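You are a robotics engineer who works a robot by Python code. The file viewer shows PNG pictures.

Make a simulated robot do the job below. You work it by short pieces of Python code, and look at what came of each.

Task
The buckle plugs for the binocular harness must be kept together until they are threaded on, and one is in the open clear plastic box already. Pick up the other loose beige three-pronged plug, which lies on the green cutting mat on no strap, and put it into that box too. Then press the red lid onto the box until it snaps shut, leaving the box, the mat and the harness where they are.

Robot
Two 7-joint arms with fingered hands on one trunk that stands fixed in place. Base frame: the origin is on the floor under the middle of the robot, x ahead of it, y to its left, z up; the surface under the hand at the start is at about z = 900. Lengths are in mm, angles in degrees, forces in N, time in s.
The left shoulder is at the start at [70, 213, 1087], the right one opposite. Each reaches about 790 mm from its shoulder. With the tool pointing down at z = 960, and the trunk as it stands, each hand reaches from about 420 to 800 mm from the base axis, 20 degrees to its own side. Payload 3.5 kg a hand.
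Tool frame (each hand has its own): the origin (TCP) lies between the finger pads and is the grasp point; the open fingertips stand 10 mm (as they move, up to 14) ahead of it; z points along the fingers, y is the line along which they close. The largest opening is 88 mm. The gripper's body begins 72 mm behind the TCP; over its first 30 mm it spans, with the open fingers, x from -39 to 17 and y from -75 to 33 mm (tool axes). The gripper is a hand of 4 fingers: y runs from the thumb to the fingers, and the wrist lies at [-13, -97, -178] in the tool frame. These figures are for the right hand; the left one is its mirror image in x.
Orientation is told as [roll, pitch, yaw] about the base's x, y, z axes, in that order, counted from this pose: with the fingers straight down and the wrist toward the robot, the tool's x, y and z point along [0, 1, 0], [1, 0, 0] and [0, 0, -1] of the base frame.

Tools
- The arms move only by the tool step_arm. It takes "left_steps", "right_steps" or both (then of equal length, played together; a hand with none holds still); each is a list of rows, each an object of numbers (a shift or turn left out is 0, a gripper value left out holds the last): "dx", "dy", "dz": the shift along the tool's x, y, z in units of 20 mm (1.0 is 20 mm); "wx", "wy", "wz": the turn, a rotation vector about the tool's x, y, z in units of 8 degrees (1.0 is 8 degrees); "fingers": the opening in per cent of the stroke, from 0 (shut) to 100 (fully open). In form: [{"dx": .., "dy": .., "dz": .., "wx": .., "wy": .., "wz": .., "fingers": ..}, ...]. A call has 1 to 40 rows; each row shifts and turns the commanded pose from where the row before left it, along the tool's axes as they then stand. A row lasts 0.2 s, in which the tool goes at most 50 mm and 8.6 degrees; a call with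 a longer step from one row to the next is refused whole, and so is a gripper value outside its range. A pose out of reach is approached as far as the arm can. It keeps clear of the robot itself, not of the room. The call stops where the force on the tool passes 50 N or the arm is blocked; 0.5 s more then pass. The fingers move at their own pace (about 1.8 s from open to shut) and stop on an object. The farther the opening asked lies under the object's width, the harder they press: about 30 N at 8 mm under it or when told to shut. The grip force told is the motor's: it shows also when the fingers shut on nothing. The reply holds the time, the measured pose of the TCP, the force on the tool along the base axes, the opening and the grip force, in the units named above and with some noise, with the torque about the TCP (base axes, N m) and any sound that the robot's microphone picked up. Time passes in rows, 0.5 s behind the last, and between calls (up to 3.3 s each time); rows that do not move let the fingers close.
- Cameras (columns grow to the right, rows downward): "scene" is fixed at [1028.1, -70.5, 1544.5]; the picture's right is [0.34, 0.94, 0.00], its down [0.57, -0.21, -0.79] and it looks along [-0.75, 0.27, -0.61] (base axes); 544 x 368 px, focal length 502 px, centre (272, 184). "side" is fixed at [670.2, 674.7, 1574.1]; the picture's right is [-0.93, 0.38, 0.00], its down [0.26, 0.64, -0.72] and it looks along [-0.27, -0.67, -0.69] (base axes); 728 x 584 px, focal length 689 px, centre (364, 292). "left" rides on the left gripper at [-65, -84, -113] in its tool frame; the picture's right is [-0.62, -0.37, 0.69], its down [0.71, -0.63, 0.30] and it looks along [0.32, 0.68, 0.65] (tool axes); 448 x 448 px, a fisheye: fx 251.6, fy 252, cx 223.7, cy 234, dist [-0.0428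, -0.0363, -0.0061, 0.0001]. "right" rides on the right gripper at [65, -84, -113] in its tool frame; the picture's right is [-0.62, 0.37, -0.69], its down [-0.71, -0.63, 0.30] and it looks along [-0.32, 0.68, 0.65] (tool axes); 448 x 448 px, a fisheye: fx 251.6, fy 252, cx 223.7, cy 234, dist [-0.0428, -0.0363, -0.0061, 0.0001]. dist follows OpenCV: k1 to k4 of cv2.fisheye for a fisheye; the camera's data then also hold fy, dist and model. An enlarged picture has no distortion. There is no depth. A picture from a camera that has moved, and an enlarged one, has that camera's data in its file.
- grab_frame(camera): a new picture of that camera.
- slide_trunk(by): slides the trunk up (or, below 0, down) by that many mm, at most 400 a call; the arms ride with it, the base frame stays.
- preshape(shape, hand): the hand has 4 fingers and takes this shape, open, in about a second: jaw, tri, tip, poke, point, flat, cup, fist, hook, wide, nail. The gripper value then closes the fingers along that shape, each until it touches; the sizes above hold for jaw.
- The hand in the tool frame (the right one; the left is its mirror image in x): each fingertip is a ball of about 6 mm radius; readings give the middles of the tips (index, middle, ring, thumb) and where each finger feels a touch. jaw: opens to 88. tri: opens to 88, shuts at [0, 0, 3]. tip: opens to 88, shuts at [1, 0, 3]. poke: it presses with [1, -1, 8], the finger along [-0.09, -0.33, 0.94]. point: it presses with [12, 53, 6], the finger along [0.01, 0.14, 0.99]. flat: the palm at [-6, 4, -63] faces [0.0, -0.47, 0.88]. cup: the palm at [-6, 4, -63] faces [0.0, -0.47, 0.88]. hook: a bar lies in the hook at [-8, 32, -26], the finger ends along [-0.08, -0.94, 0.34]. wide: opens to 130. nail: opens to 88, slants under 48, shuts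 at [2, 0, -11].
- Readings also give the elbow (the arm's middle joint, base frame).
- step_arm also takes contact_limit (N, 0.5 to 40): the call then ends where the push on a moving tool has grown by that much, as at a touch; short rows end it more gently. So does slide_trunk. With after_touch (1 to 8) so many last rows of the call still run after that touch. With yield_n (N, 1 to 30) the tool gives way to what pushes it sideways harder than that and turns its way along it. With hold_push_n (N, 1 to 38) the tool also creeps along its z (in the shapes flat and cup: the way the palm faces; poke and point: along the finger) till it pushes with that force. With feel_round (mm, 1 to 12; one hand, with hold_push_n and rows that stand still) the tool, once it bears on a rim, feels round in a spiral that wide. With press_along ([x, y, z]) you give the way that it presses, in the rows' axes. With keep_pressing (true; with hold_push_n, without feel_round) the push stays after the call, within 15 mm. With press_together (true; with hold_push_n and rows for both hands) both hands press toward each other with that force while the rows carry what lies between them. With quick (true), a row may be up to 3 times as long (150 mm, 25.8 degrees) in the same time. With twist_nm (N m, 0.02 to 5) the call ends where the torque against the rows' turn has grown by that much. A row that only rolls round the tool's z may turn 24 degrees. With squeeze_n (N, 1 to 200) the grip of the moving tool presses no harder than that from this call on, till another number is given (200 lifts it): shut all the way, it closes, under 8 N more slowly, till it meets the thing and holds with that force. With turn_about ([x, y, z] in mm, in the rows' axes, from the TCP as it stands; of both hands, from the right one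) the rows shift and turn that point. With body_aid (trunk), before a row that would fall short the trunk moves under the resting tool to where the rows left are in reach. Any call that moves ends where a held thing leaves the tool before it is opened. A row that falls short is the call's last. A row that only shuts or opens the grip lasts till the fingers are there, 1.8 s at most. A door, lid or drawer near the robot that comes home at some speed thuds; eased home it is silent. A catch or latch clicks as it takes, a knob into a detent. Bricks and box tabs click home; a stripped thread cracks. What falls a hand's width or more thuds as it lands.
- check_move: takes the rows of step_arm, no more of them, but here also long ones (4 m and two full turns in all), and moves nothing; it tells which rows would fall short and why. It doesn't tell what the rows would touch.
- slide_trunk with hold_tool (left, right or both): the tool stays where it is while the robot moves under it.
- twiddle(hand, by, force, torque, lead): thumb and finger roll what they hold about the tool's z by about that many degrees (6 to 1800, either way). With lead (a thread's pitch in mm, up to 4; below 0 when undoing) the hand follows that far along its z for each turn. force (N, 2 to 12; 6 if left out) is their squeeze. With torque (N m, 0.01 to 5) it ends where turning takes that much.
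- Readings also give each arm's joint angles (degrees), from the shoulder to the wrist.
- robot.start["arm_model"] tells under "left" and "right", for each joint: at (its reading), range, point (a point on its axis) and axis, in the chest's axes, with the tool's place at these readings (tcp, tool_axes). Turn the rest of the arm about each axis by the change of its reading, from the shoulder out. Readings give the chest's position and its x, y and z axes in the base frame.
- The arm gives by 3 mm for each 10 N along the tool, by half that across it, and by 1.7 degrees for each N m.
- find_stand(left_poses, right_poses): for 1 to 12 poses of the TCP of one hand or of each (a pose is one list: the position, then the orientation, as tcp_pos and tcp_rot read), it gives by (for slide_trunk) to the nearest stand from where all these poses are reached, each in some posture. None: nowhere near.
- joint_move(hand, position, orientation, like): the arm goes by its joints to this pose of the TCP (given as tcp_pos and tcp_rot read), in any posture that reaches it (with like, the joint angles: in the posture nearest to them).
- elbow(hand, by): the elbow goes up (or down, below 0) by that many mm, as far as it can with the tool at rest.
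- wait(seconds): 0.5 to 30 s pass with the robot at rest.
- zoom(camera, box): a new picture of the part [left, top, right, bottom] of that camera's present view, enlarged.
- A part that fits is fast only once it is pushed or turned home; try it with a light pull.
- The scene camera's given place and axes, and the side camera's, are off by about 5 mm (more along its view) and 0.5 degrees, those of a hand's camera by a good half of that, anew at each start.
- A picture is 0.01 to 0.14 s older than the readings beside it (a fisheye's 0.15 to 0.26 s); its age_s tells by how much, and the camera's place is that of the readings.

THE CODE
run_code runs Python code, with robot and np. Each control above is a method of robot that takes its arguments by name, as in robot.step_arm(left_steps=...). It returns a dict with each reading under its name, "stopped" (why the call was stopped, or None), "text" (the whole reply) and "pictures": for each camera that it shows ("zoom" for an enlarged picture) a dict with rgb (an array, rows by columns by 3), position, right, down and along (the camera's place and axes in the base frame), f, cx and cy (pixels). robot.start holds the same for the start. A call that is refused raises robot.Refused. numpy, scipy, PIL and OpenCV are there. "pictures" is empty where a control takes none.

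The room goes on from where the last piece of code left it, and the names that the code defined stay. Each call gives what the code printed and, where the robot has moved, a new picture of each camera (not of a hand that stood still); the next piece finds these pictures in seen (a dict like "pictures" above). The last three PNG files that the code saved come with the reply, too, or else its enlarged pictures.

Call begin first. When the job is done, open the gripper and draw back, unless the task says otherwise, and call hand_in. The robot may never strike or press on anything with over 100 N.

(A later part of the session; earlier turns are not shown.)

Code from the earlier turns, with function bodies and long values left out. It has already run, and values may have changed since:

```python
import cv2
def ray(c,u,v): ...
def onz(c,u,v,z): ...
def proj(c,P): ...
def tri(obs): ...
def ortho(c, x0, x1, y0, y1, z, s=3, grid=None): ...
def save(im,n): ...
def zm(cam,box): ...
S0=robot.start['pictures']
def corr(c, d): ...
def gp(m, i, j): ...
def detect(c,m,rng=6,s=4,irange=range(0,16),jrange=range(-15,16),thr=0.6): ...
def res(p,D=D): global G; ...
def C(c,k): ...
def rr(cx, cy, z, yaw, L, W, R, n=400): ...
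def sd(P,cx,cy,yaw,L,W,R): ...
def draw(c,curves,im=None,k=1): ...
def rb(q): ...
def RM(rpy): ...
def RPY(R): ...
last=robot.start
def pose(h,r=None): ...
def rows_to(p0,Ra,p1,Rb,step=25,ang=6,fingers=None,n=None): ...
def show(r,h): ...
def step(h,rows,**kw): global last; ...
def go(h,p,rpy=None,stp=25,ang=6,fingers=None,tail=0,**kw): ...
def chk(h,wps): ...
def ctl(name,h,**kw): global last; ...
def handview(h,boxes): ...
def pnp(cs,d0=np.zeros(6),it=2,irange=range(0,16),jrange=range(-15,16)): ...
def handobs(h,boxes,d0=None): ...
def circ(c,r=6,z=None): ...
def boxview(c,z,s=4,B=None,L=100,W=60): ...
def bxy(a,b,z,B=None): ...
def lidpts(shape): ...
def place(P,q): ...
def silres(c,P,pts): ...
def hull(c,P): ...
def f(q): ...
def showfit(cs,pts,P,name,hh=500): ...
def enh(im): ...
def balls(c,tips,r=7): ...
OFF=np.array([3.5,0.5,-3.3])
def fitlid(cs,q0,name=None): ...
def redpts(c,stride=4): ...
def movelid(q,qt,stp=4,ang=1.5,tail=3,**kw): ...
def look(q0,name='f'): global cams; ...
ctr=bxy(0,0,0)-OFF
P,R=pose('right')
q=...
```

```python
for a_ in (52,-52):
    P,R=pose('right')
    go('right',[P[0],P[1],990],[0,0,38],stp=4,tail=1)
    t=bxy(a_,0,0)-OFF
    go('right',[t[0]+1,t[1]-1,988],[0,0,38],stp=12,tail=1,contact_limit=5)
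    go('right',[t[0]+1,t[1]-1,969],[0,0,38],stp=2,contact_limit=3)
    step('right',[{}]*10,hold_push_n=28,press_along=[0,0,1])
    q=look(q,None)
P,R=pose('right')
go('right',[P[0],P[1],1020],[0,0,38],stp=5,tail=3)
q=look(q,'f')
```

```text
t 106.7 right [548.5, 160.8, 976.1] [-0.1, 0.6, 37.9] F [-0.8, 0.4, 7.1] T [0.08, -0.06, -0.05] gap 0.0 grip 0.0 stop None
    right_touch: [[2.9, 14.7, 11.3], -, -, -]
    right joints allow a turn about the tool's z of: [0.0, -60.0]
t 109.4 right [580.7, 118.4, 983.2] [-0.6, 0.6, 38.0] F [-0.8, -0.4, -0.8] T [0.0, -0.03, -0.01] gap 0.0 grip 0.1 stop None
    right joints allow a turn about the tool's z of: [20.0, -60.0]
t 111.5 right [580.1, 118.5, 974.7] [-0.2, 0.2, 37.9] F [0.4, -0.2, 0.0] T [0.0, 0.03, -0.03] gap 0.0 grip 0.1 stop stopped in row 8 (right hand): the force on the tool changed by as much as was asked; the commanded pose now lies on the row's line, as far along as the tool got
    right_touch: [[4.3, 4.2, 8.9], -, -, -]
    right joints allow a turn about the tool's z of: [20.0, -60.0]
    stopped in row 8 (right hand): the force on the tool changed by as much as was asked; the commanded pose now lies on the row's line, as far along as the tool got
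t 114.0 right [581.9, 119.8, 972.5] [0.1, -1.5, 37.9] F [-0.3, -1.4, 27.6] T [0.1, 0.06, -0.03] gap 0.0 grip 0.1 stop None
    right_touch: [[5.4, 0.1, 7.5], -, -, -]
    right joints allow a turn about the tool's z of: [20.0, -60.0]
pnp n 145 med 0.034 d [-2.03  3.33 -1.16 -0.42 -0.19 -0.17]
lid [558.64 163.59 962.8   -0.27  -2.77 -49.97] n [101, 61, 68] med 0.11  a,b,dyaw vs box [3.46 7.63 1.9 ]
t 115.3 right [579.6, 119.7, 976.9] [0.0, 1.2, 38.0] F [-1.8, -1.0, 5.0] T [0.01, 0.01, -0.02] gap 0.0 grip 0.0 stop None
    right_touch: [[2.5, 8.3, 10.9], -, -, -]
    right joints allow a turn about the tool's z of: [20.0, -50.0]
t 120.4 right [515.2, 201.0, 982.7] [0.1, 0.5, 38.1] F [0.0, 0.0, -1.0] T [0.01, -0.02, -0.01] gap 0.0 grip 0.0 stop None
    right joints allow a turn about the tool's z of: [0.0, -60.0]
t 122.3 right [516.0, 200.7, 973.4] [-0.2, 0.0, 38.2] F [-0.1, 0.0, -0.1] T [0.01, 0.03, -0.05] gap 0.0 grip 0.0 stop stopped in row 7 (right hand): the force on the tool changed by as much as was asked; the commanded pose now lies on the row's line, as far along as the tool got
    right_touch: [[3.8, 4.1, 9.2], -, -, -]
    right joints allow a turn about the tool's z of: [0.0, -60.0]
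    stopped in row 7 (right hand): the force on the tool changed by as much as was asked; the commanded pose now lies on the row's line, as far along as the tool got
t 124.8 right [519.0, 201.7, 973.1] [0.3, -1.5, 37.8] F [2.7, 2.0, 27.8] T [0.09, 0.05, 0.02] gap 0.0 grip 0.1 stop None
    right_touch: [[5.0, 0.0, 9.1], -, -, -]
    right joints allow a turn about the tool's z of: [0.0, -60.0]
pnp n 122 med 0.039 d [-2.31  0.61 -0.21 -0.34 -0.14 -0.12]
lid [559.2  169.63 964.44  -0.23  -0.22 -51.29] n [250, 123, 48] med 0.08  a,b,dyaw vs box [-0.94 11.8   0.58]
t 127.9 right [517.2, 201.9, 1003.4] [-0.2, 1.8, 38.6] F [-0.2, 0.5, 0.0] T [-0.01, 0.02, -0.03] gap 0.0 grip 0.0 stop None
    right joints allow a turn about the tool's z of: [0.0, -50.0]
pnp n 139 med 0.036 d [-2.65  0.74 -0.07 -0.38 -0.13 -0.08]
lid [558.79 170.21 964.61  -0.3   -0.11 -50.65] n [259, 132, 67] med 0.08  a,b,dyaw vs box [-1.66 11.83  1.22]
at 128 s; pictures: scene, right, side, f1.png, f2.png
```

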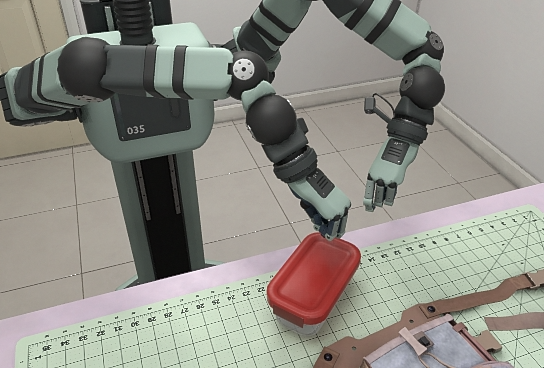

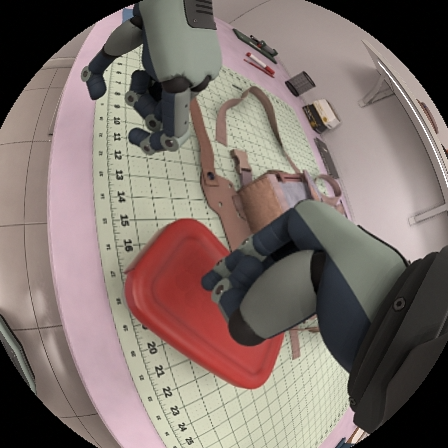

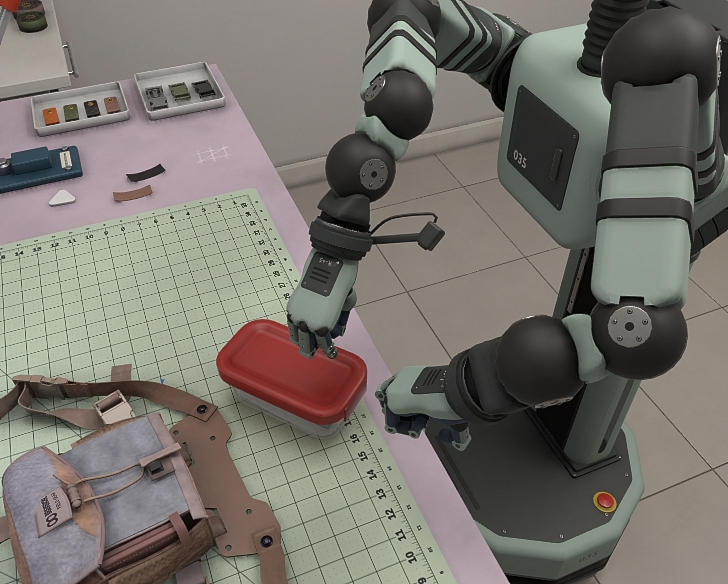

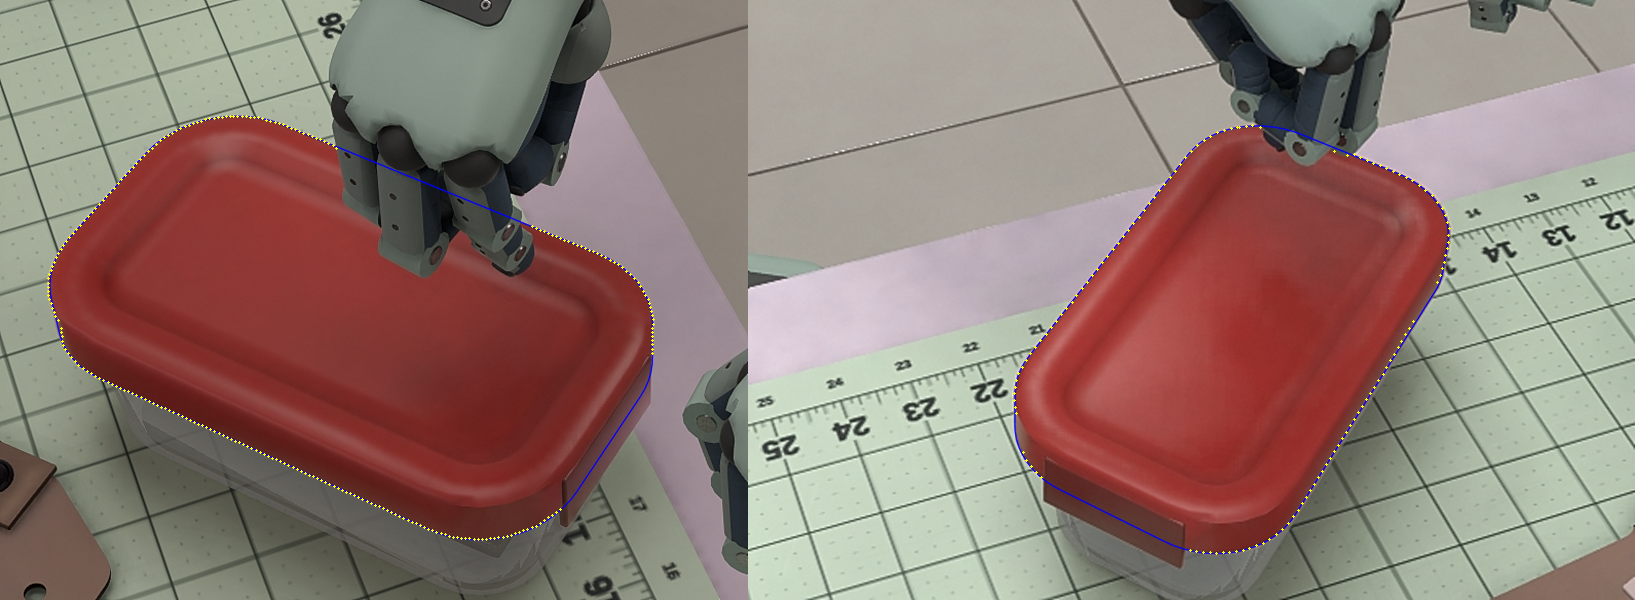

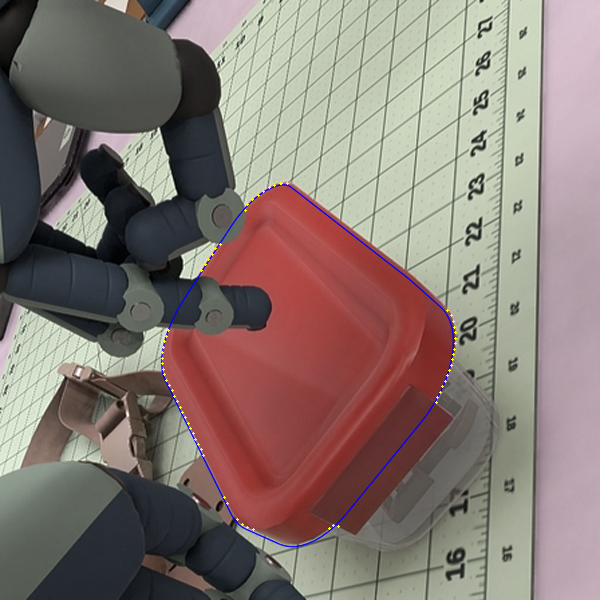

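```python
P,R=pose('right')
t=np.r_[q[:2],0]-OFF+np.array([-.629,.777,0])*2.5
go('right',[t[0],t[1],1025],[0,0,q[5]+90],stp=10,tail=1)
ctl('preshape','right',shape='wide',hand='right')
step('right',[{'fingers':88}]+[{}]*3)
q=look(q,None)
t=np.r_[q[:2],0]-OFF+np.array([-.629,.777,0])*2.5
go('right',[t[0],t[1],978],[0,0,q[5]+90],stp=6,tail=2,contact_limit=3)
go('right',[t[0],t[1],960.5],[0,0,q[5]+90],stp=3,tail=2,contact_limit=3)
a=zm('side',[190,230,400,440]); b=zm('scene',[220,160,400,340])
```

```text
t 129.7 right [554.1, 171.6, 1022.9] [-0.2, 0.0, 39.3] F [-0.5, -0.7, 0.5] T [0.06, 0.0, -0.02] gap 0.0 grip 0.0 stop None
    right joints allow a turn about the tool's z of: [10.0, -50.0]
t 130.6 right [554.3, 171.4, 1022.9] [-0.2, 0.0, 39.3] F [-0.3, 0.3, 0.6] T [-0.03, 0.02, -0.02] gap 121.9 grip 0.2 stop None
t 132.1 right [554.2, 171.4, 1022.9] [-0.2, 0.0, 39.3] F [-0.5, -0.2, -0.4] T [-0.01, 0.0, 0.01] gap 113.4 grip 0.0 stop None
    right joints allow a turn about the tool's z of: [10.0, -50.0]
pnp n 192 med 0.032 d [-2.72  0.4  -0.12 -0.38 -0.15 -0.08]
lid [558.81 170.12 964.54  -0.38  -0.28 -50.54] n [256, 110, 80] med 0.07  a,b,dyaw vs box [-1.57 11.79  1.33]
t 134.4 right [554.1, 171.1, 979.4] [-0.2, 0.0, 39.3] F [0.1, -0.1, 0.2] T [-0.02, 0.01, -0.01] gap 113.4 grip 0.0 stop None
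    right joints allow a turn about the tool's z of: [10.0, -50.0]
t 136.4 right [554.0, 172.6, 961.2] [0.2, -0.4, 39.2] F [0.0, -0.4, 0.7] T [0.0, 0.01, 0.0] gap 113.4 grip 0.1 stop None
    right joints allow a turn about the tool's z of: [20.0, -50.0]
at 136 s; pictures: scene, right, side, 254_zoom.png, 257_zoom.png, 258_zoom.png
```

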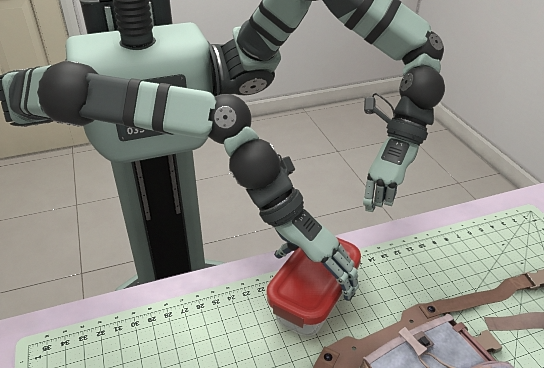

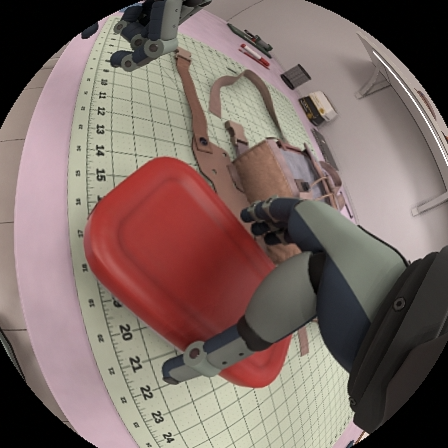

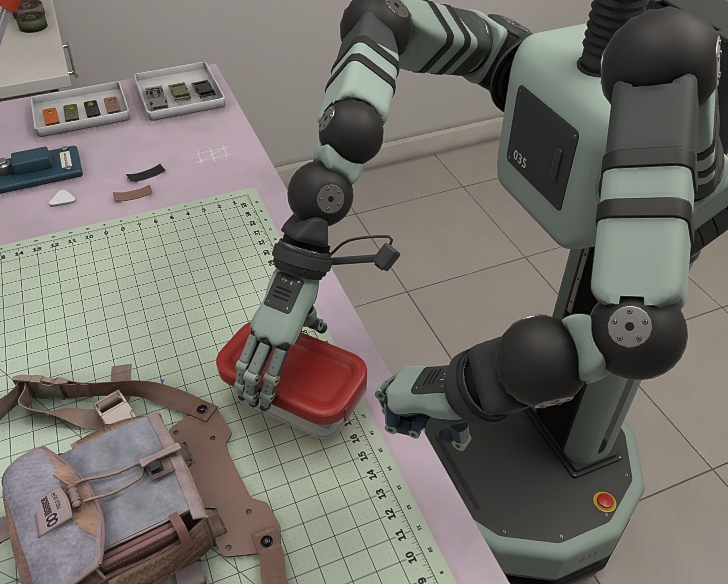

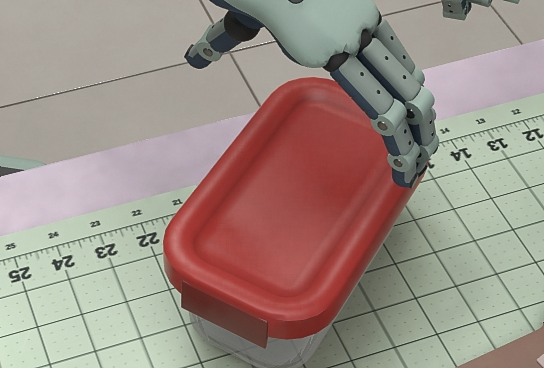

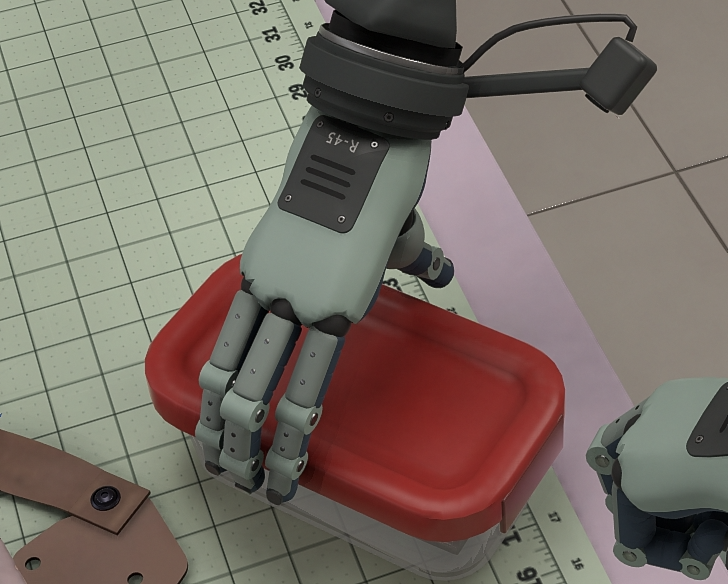

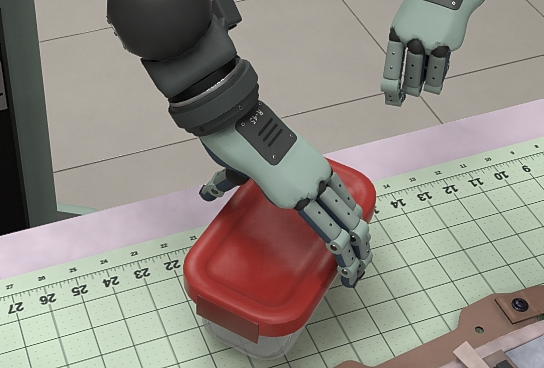

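```python
step('right',[{'fingers':60}]+[{}]*3,squeeze_n=7)
step('right',[{'fingers':60}]+[{}]*2,squeeze_n=11)
q=look(q,None); A0=[zm('side',[215,330,375,450]),zm('left',[185,110,305,230])]
step('right',[{'dz':-.08}]*5+[{}]*4)
print(last.get('right_mean force'))
q=look(q+[0,0,6,0,0,0],None); A1=[zm('side',[215,330,375,450]),zm('left',[185,110,305,230])]
save(np.hstack([A0[0]['rgb'],A1[0]['rgb']]),'a.png'); save(cv2.resize(np.hstack([A0[1]['rgb'],A1[1]['rgb']]),None,fx=1.6,fy=1.6),'b.png')
```

```text
t 138.2 right [554.0, 172.0, 963.1] [0.3, -0.7, 39.3] F [1.0, 1.0, 3.8] T [0.18, -0.15, 0.01] gap 93.6 grip 6.9 stop None
    right_touch: [[5.8, 46.6, -4.9], [-9.8, 46.9, 1.3], -, [1.4, -51.1, -6.1]]
    right joints allow a turn about the tool's z of: [20.0, -50.0]
t 138.9 right [553.3, 171.0, 962.0] [0.2, -0.7, 39.2] F [-0.3, -0.7, 4.3] T [0.02, -0.07, -0.02] gap 93.6 grip 11.7 stop None
    right_touch: [[5.9, 47.2, -4.8], [-10.2, 48.0, 1.5], [-22.8, 47.5, -3.4], [-0.9, -49.1, -5.6]]
    right joints allow a turn about the tool's z of: [20.0, -50.0]
pnp n 137 med 0.038 d [-2.64  0.54 -0.16 -0.38 -0.14 -0.08]
lid [556.65 168.48 964.68  -0.3   -0.14 -50.82] n [216, 93, 71] med 0.1  a,b,dyaw vs box [-1.61  9.09  1.05]
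t 141.2 right [552.8, 171.6, 968.6] [0.2, -0.4, 39.2] F [-0.3, 0.5, -1.2] T [0.03, -0.02, 0.03] gap 93.5 grip 10.9 stop None
    right_touch: [[5.9, 48.1, -3.0], [-8.7, 46.9, 1.9], [-22.7, 48.6, -1.4], [-0.1, -50.3, -4.8]]
    right joints allow a turn about the tool's z of: [20.0, -50.0]
[-0.02, -0.01, -1.25]
pnp n 131 med 0.033 d [-2.68  0.44 -0.12 -0.38 -0.15 -0.08]
lid [556.37 168.86 969.71  -1.01  -2.91 -50.77] n [220, 88, 73] med 0.08  a,b,dyaw vs box [-2.08  9.1   1.1 ]
at 141 s; pictures: scene, right, side, a.png, b.png
```

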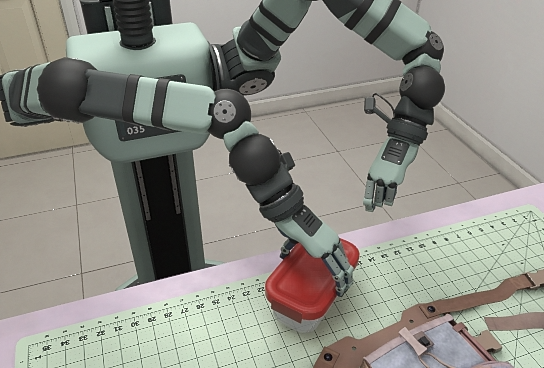

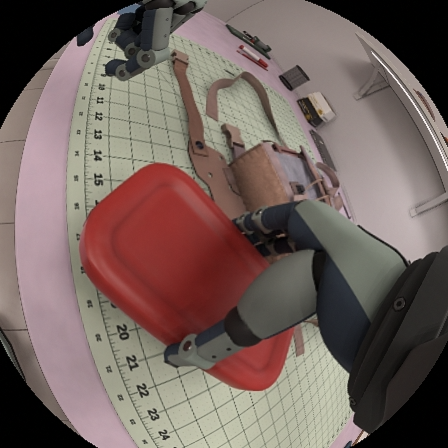

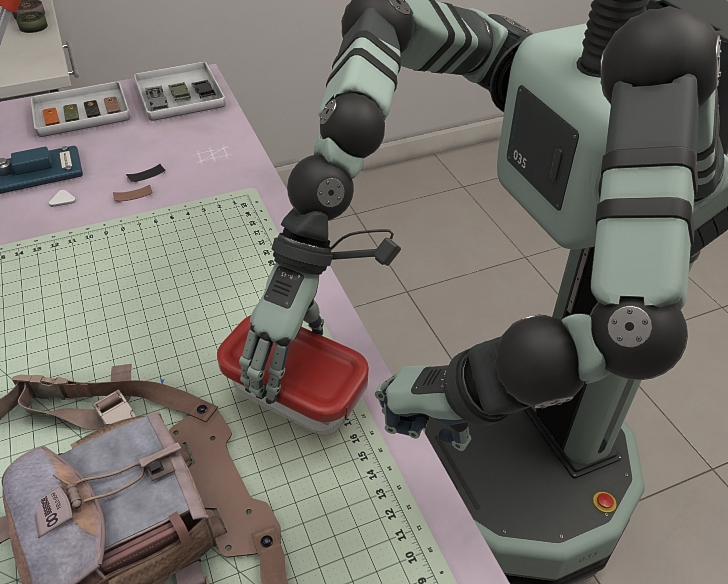

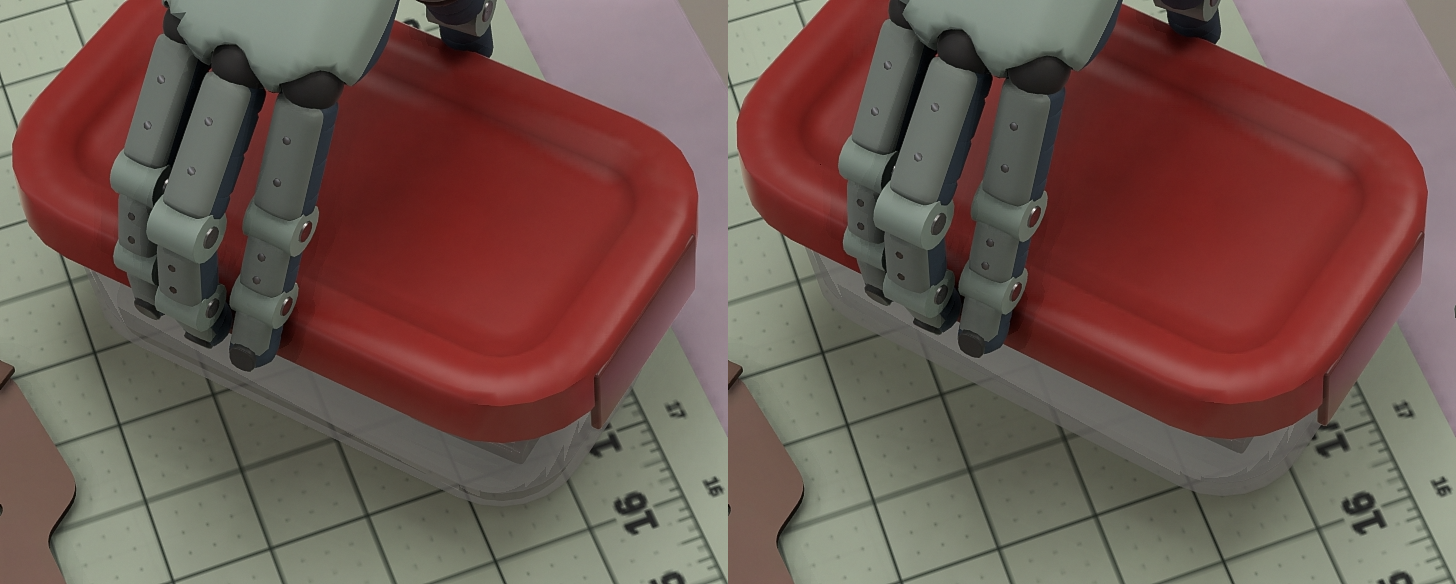

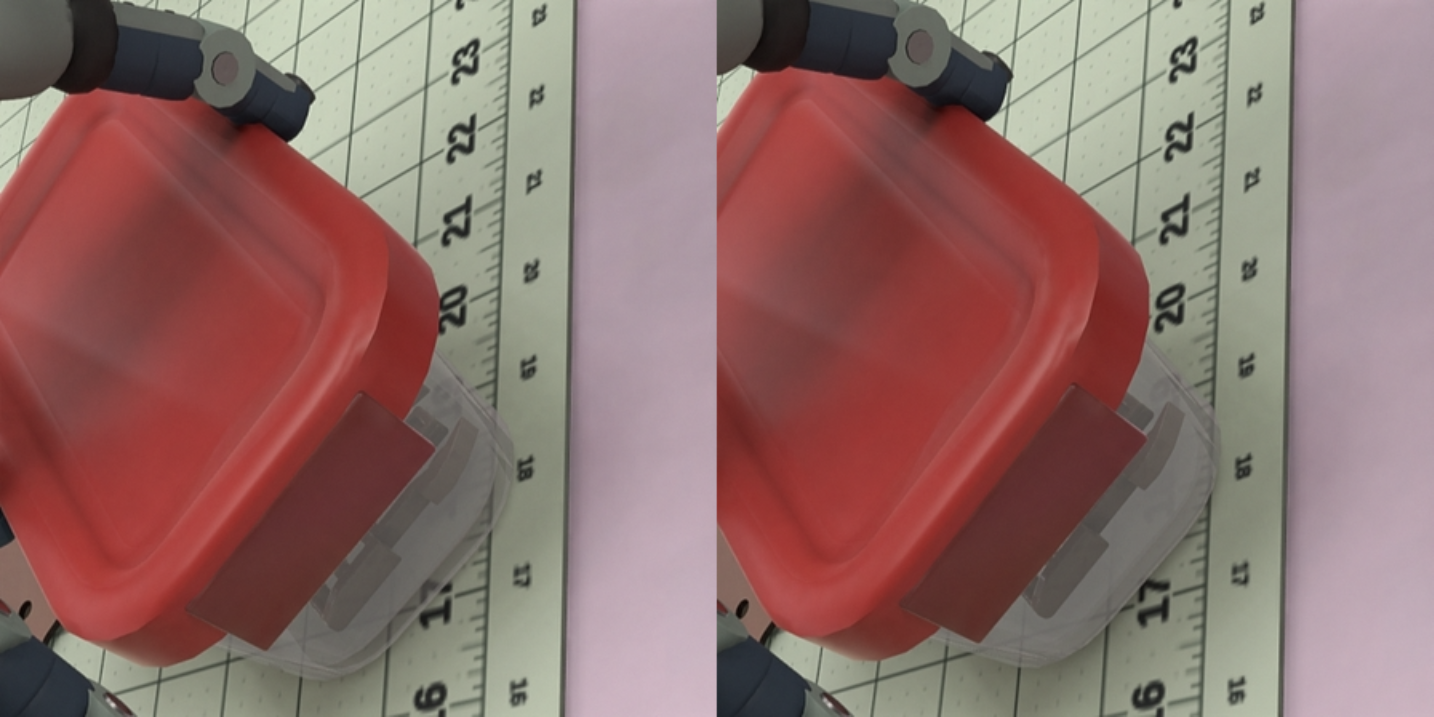

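```python
P,R=pose('right')
step('right',rows_to(P,R,P+[-7,0,1],R,2)+[{}]*2,contact_limit=4)
P,R=pose('right')
step('right',rows_to(P,R,P+[0,0,-11],R,1)+[{}]*2,contact_limit=4)
q=look(q+[-7,0,-5,0.7,2.8,0],None)
```

```text
t 142.5 right [544.9, 172.0, 971.1] [0.2, -0.4, 39.2] F [-0.8, 0.5, -1.4] T [0.01, 0.0, 0.02] gap 93.4 grip 10.7 stop None
    right_touch: [[5.2, 48.0, -2.2], [-8.9, 46.6, 2.7], [-22.9, 48.8, -1.6], [0.0, -49.6, -5.8]]
    right joints allow a turn about the tool's z of: [20.0, -60.0]
t 145.1 right [545.7, 170.9, 964.3] [0.2, -0.5, 39.2] F [0.0, -0.3, 1.1] T [-0.01, -0.06, 0.02] gap 92.9 grip 11.1 stop stopped in row 10 (right hand): the force on the tool changed by as much as was asked; the commanded pose now lies on the row's line, as far along as the tool got
    right_touch: [[4.7, 47.0, -3.8], [-9.0, 47.1, 1.8], [-22.8, 47.0, -1.1], [1.0, -49.8, -5.4]]
    right joints allow a turn about the tool's z of: [20.0, -60.0]
    stopped in row 10 (right hand): the force on the tool changed by as much as was asked; the commanded pose now lies on the row's line, as far along as the tool got
pnp n 133 med 0.036 d [-2.49  0.51 -0.17 -0.38 -0.14 -0.09]
lid [549.23 168.19 965.19  -1.05  -0.17 -51.31] n [217, 91, 75] med 0.09  a,b,dyaw vs box [-5.97  3.07  0.56]
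at 145 s; pictures: scene, right, side, 282_zoom.png, 283_zoom.png, 284_zoom.png
```

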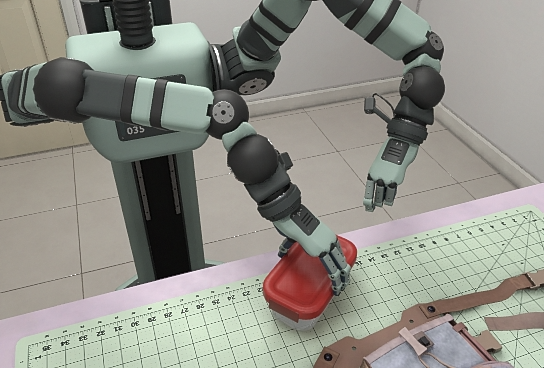

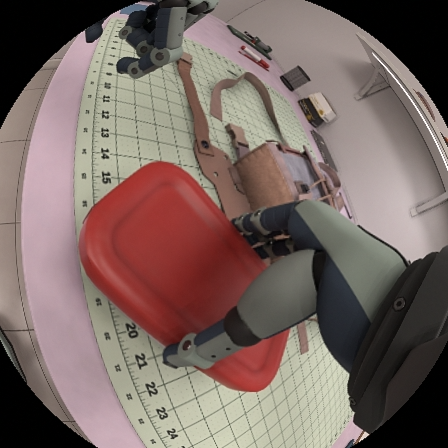

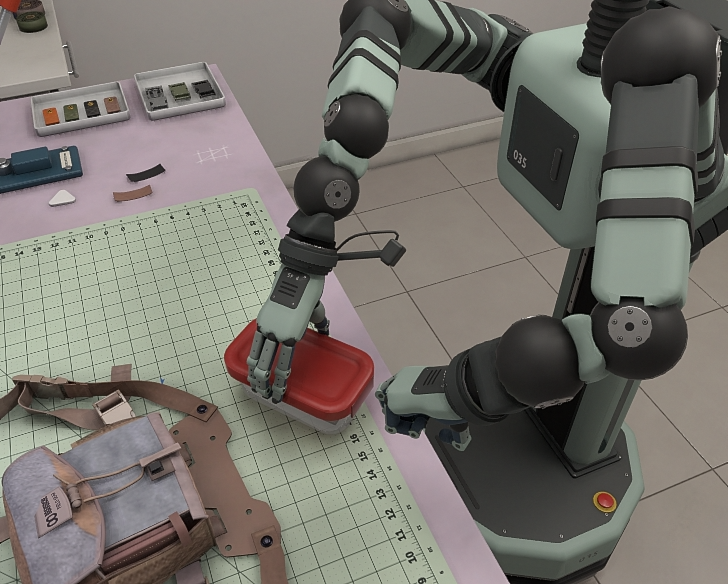

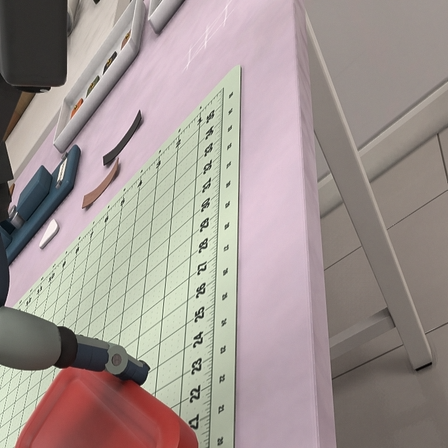

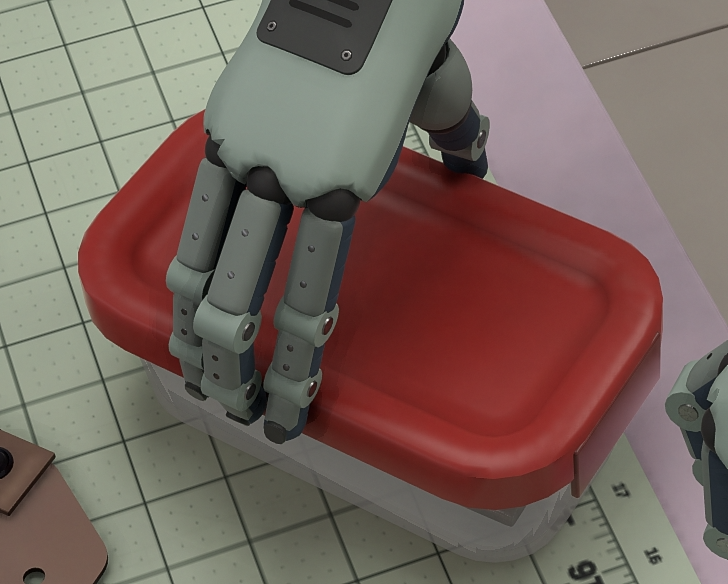

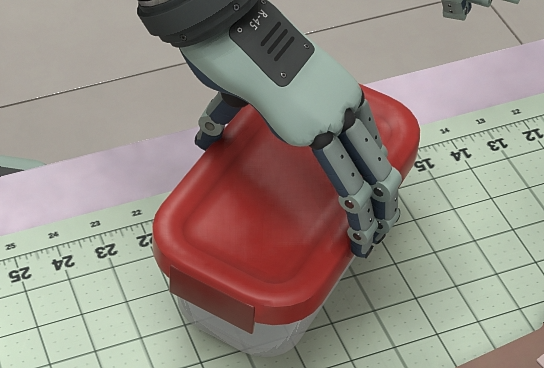

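```python
step('right',[{'fingers':92}]+[{}]*3)
P,R=pose('right')
go('right',P+[0,0,75],stp=7,tail=1,contact_limit=4)
go('right',[540,-20,1130],[0,0,0],stp=20,tail=3)
q=look(q,None)
aL=zm('left',[170,100,310,240])
go('left',[450,360,1130],[0,0,-30],stp=20,fingers=100,tail=4)
a=zm('side',[200,290,400,450]); b=zm('scene',[240,210,440,350])
g=robot.grab_frame(camera='side')['pictures']['side']
save(np.hstack([S0['side']['rgb'],g['rgb']]),'a.png')
save(np.hstack([a['rgb'],cv2.resize(aL['rgb'],(584,584))]),'b.png'); save(b['rgb'],'c.png')
```

```text
t 147.0 right [545.7, 171.1, 964.2] [0.2, -0.4, 39.2] F [-0.6, -0.3, -0.1] T [-0.02, -0.01, -0.01] gap 120.0 grip 0.1 stop None
    right joints allow a turn about the tool's z of: [20.0, -60.0]
t 150.3 right [545.3, 170.8, 1039.1] [0.1, -0.4, 39.2] F [-0.3, -0.3, -0.2] T [-0.01, 0.0, 0.01] gap 120.0 grip 0.0 stop None
    right joints allow a turn about the tool's z of: [10.0, -50.0]
t 153.2 right [542.0, -20.2, 1129.6] [0.1, -0.2, 0.2] F [0.0, 0.7, -0.3] T [0.05, 0.0, -0.02] gap 120.0 grip 0.0 stop None
    right joints allow a turn about the tool's z of: [30.0, -110.0]
pnp n 192 med 0.031 d [-3.02  0.24  0.07 -0.36 -0.17 -0.09]
lid [548.33 167.44 964.75  -0.27  -0.13 -51.27] n [302, 143, 66] med 0.07  a,b,dyaw vs box [-5.93  1.9   0.6 ]
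t 155.7 left [449.3, 358.2, 1130.0] [0.1, 0.0, -30.3] F [-0.4, -0.2, 0.8] T [-0.02, 0.0, 0.0] gap 80.6 grip 0.1 stop None
    left joints allow a turn about the tool's z of: [40.0, -50.0]
at 156 s; pictures: scene, right, left, side, a.png, b.png, c.png
```

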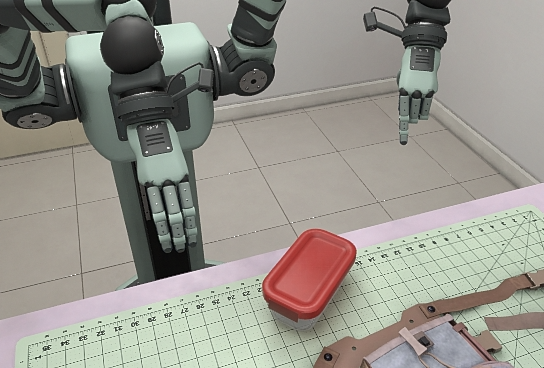

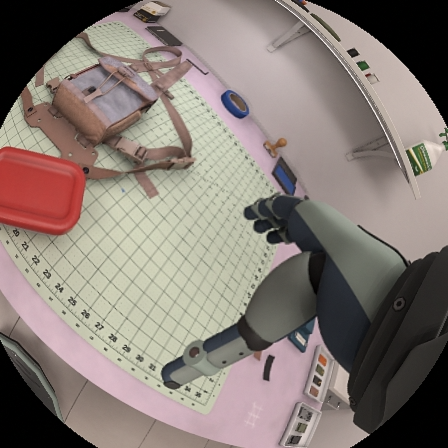

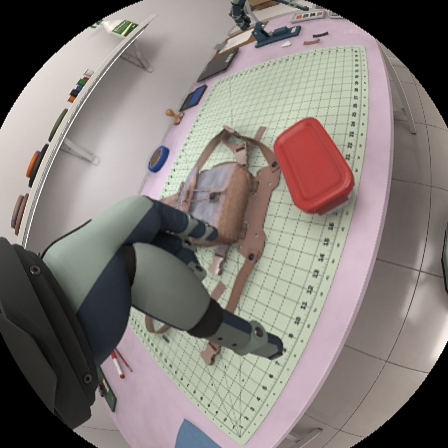

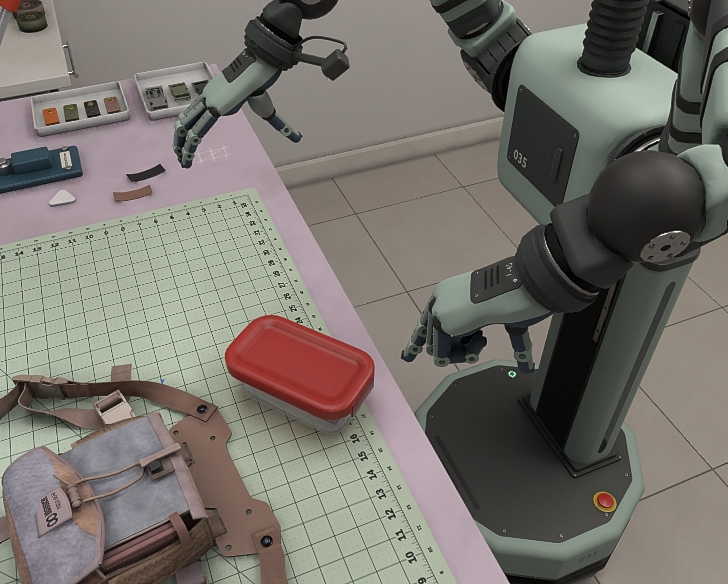

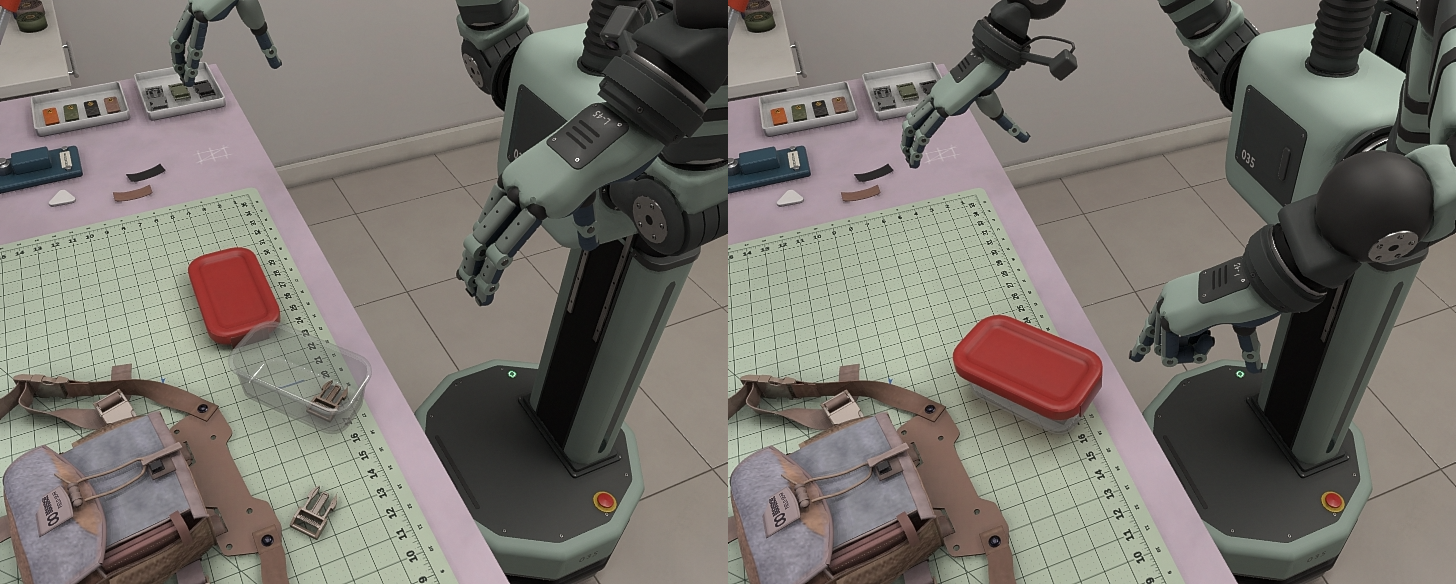

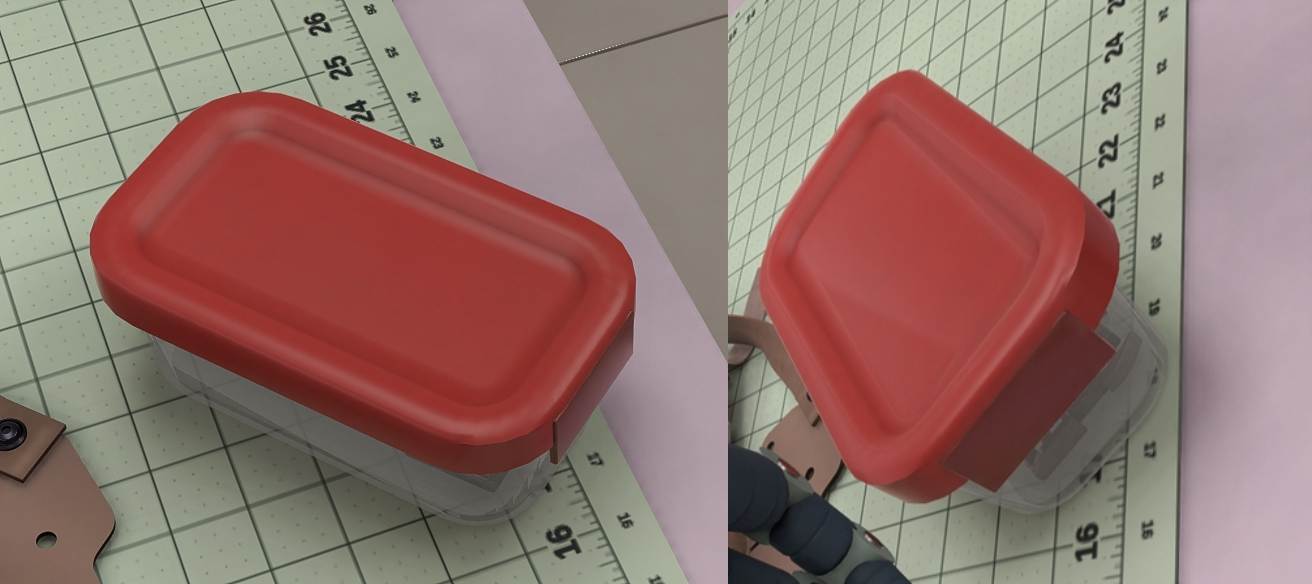

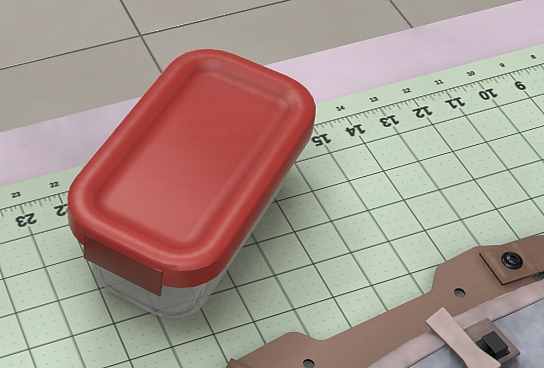

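Request:
hand_in()

```text
Handed in.
```

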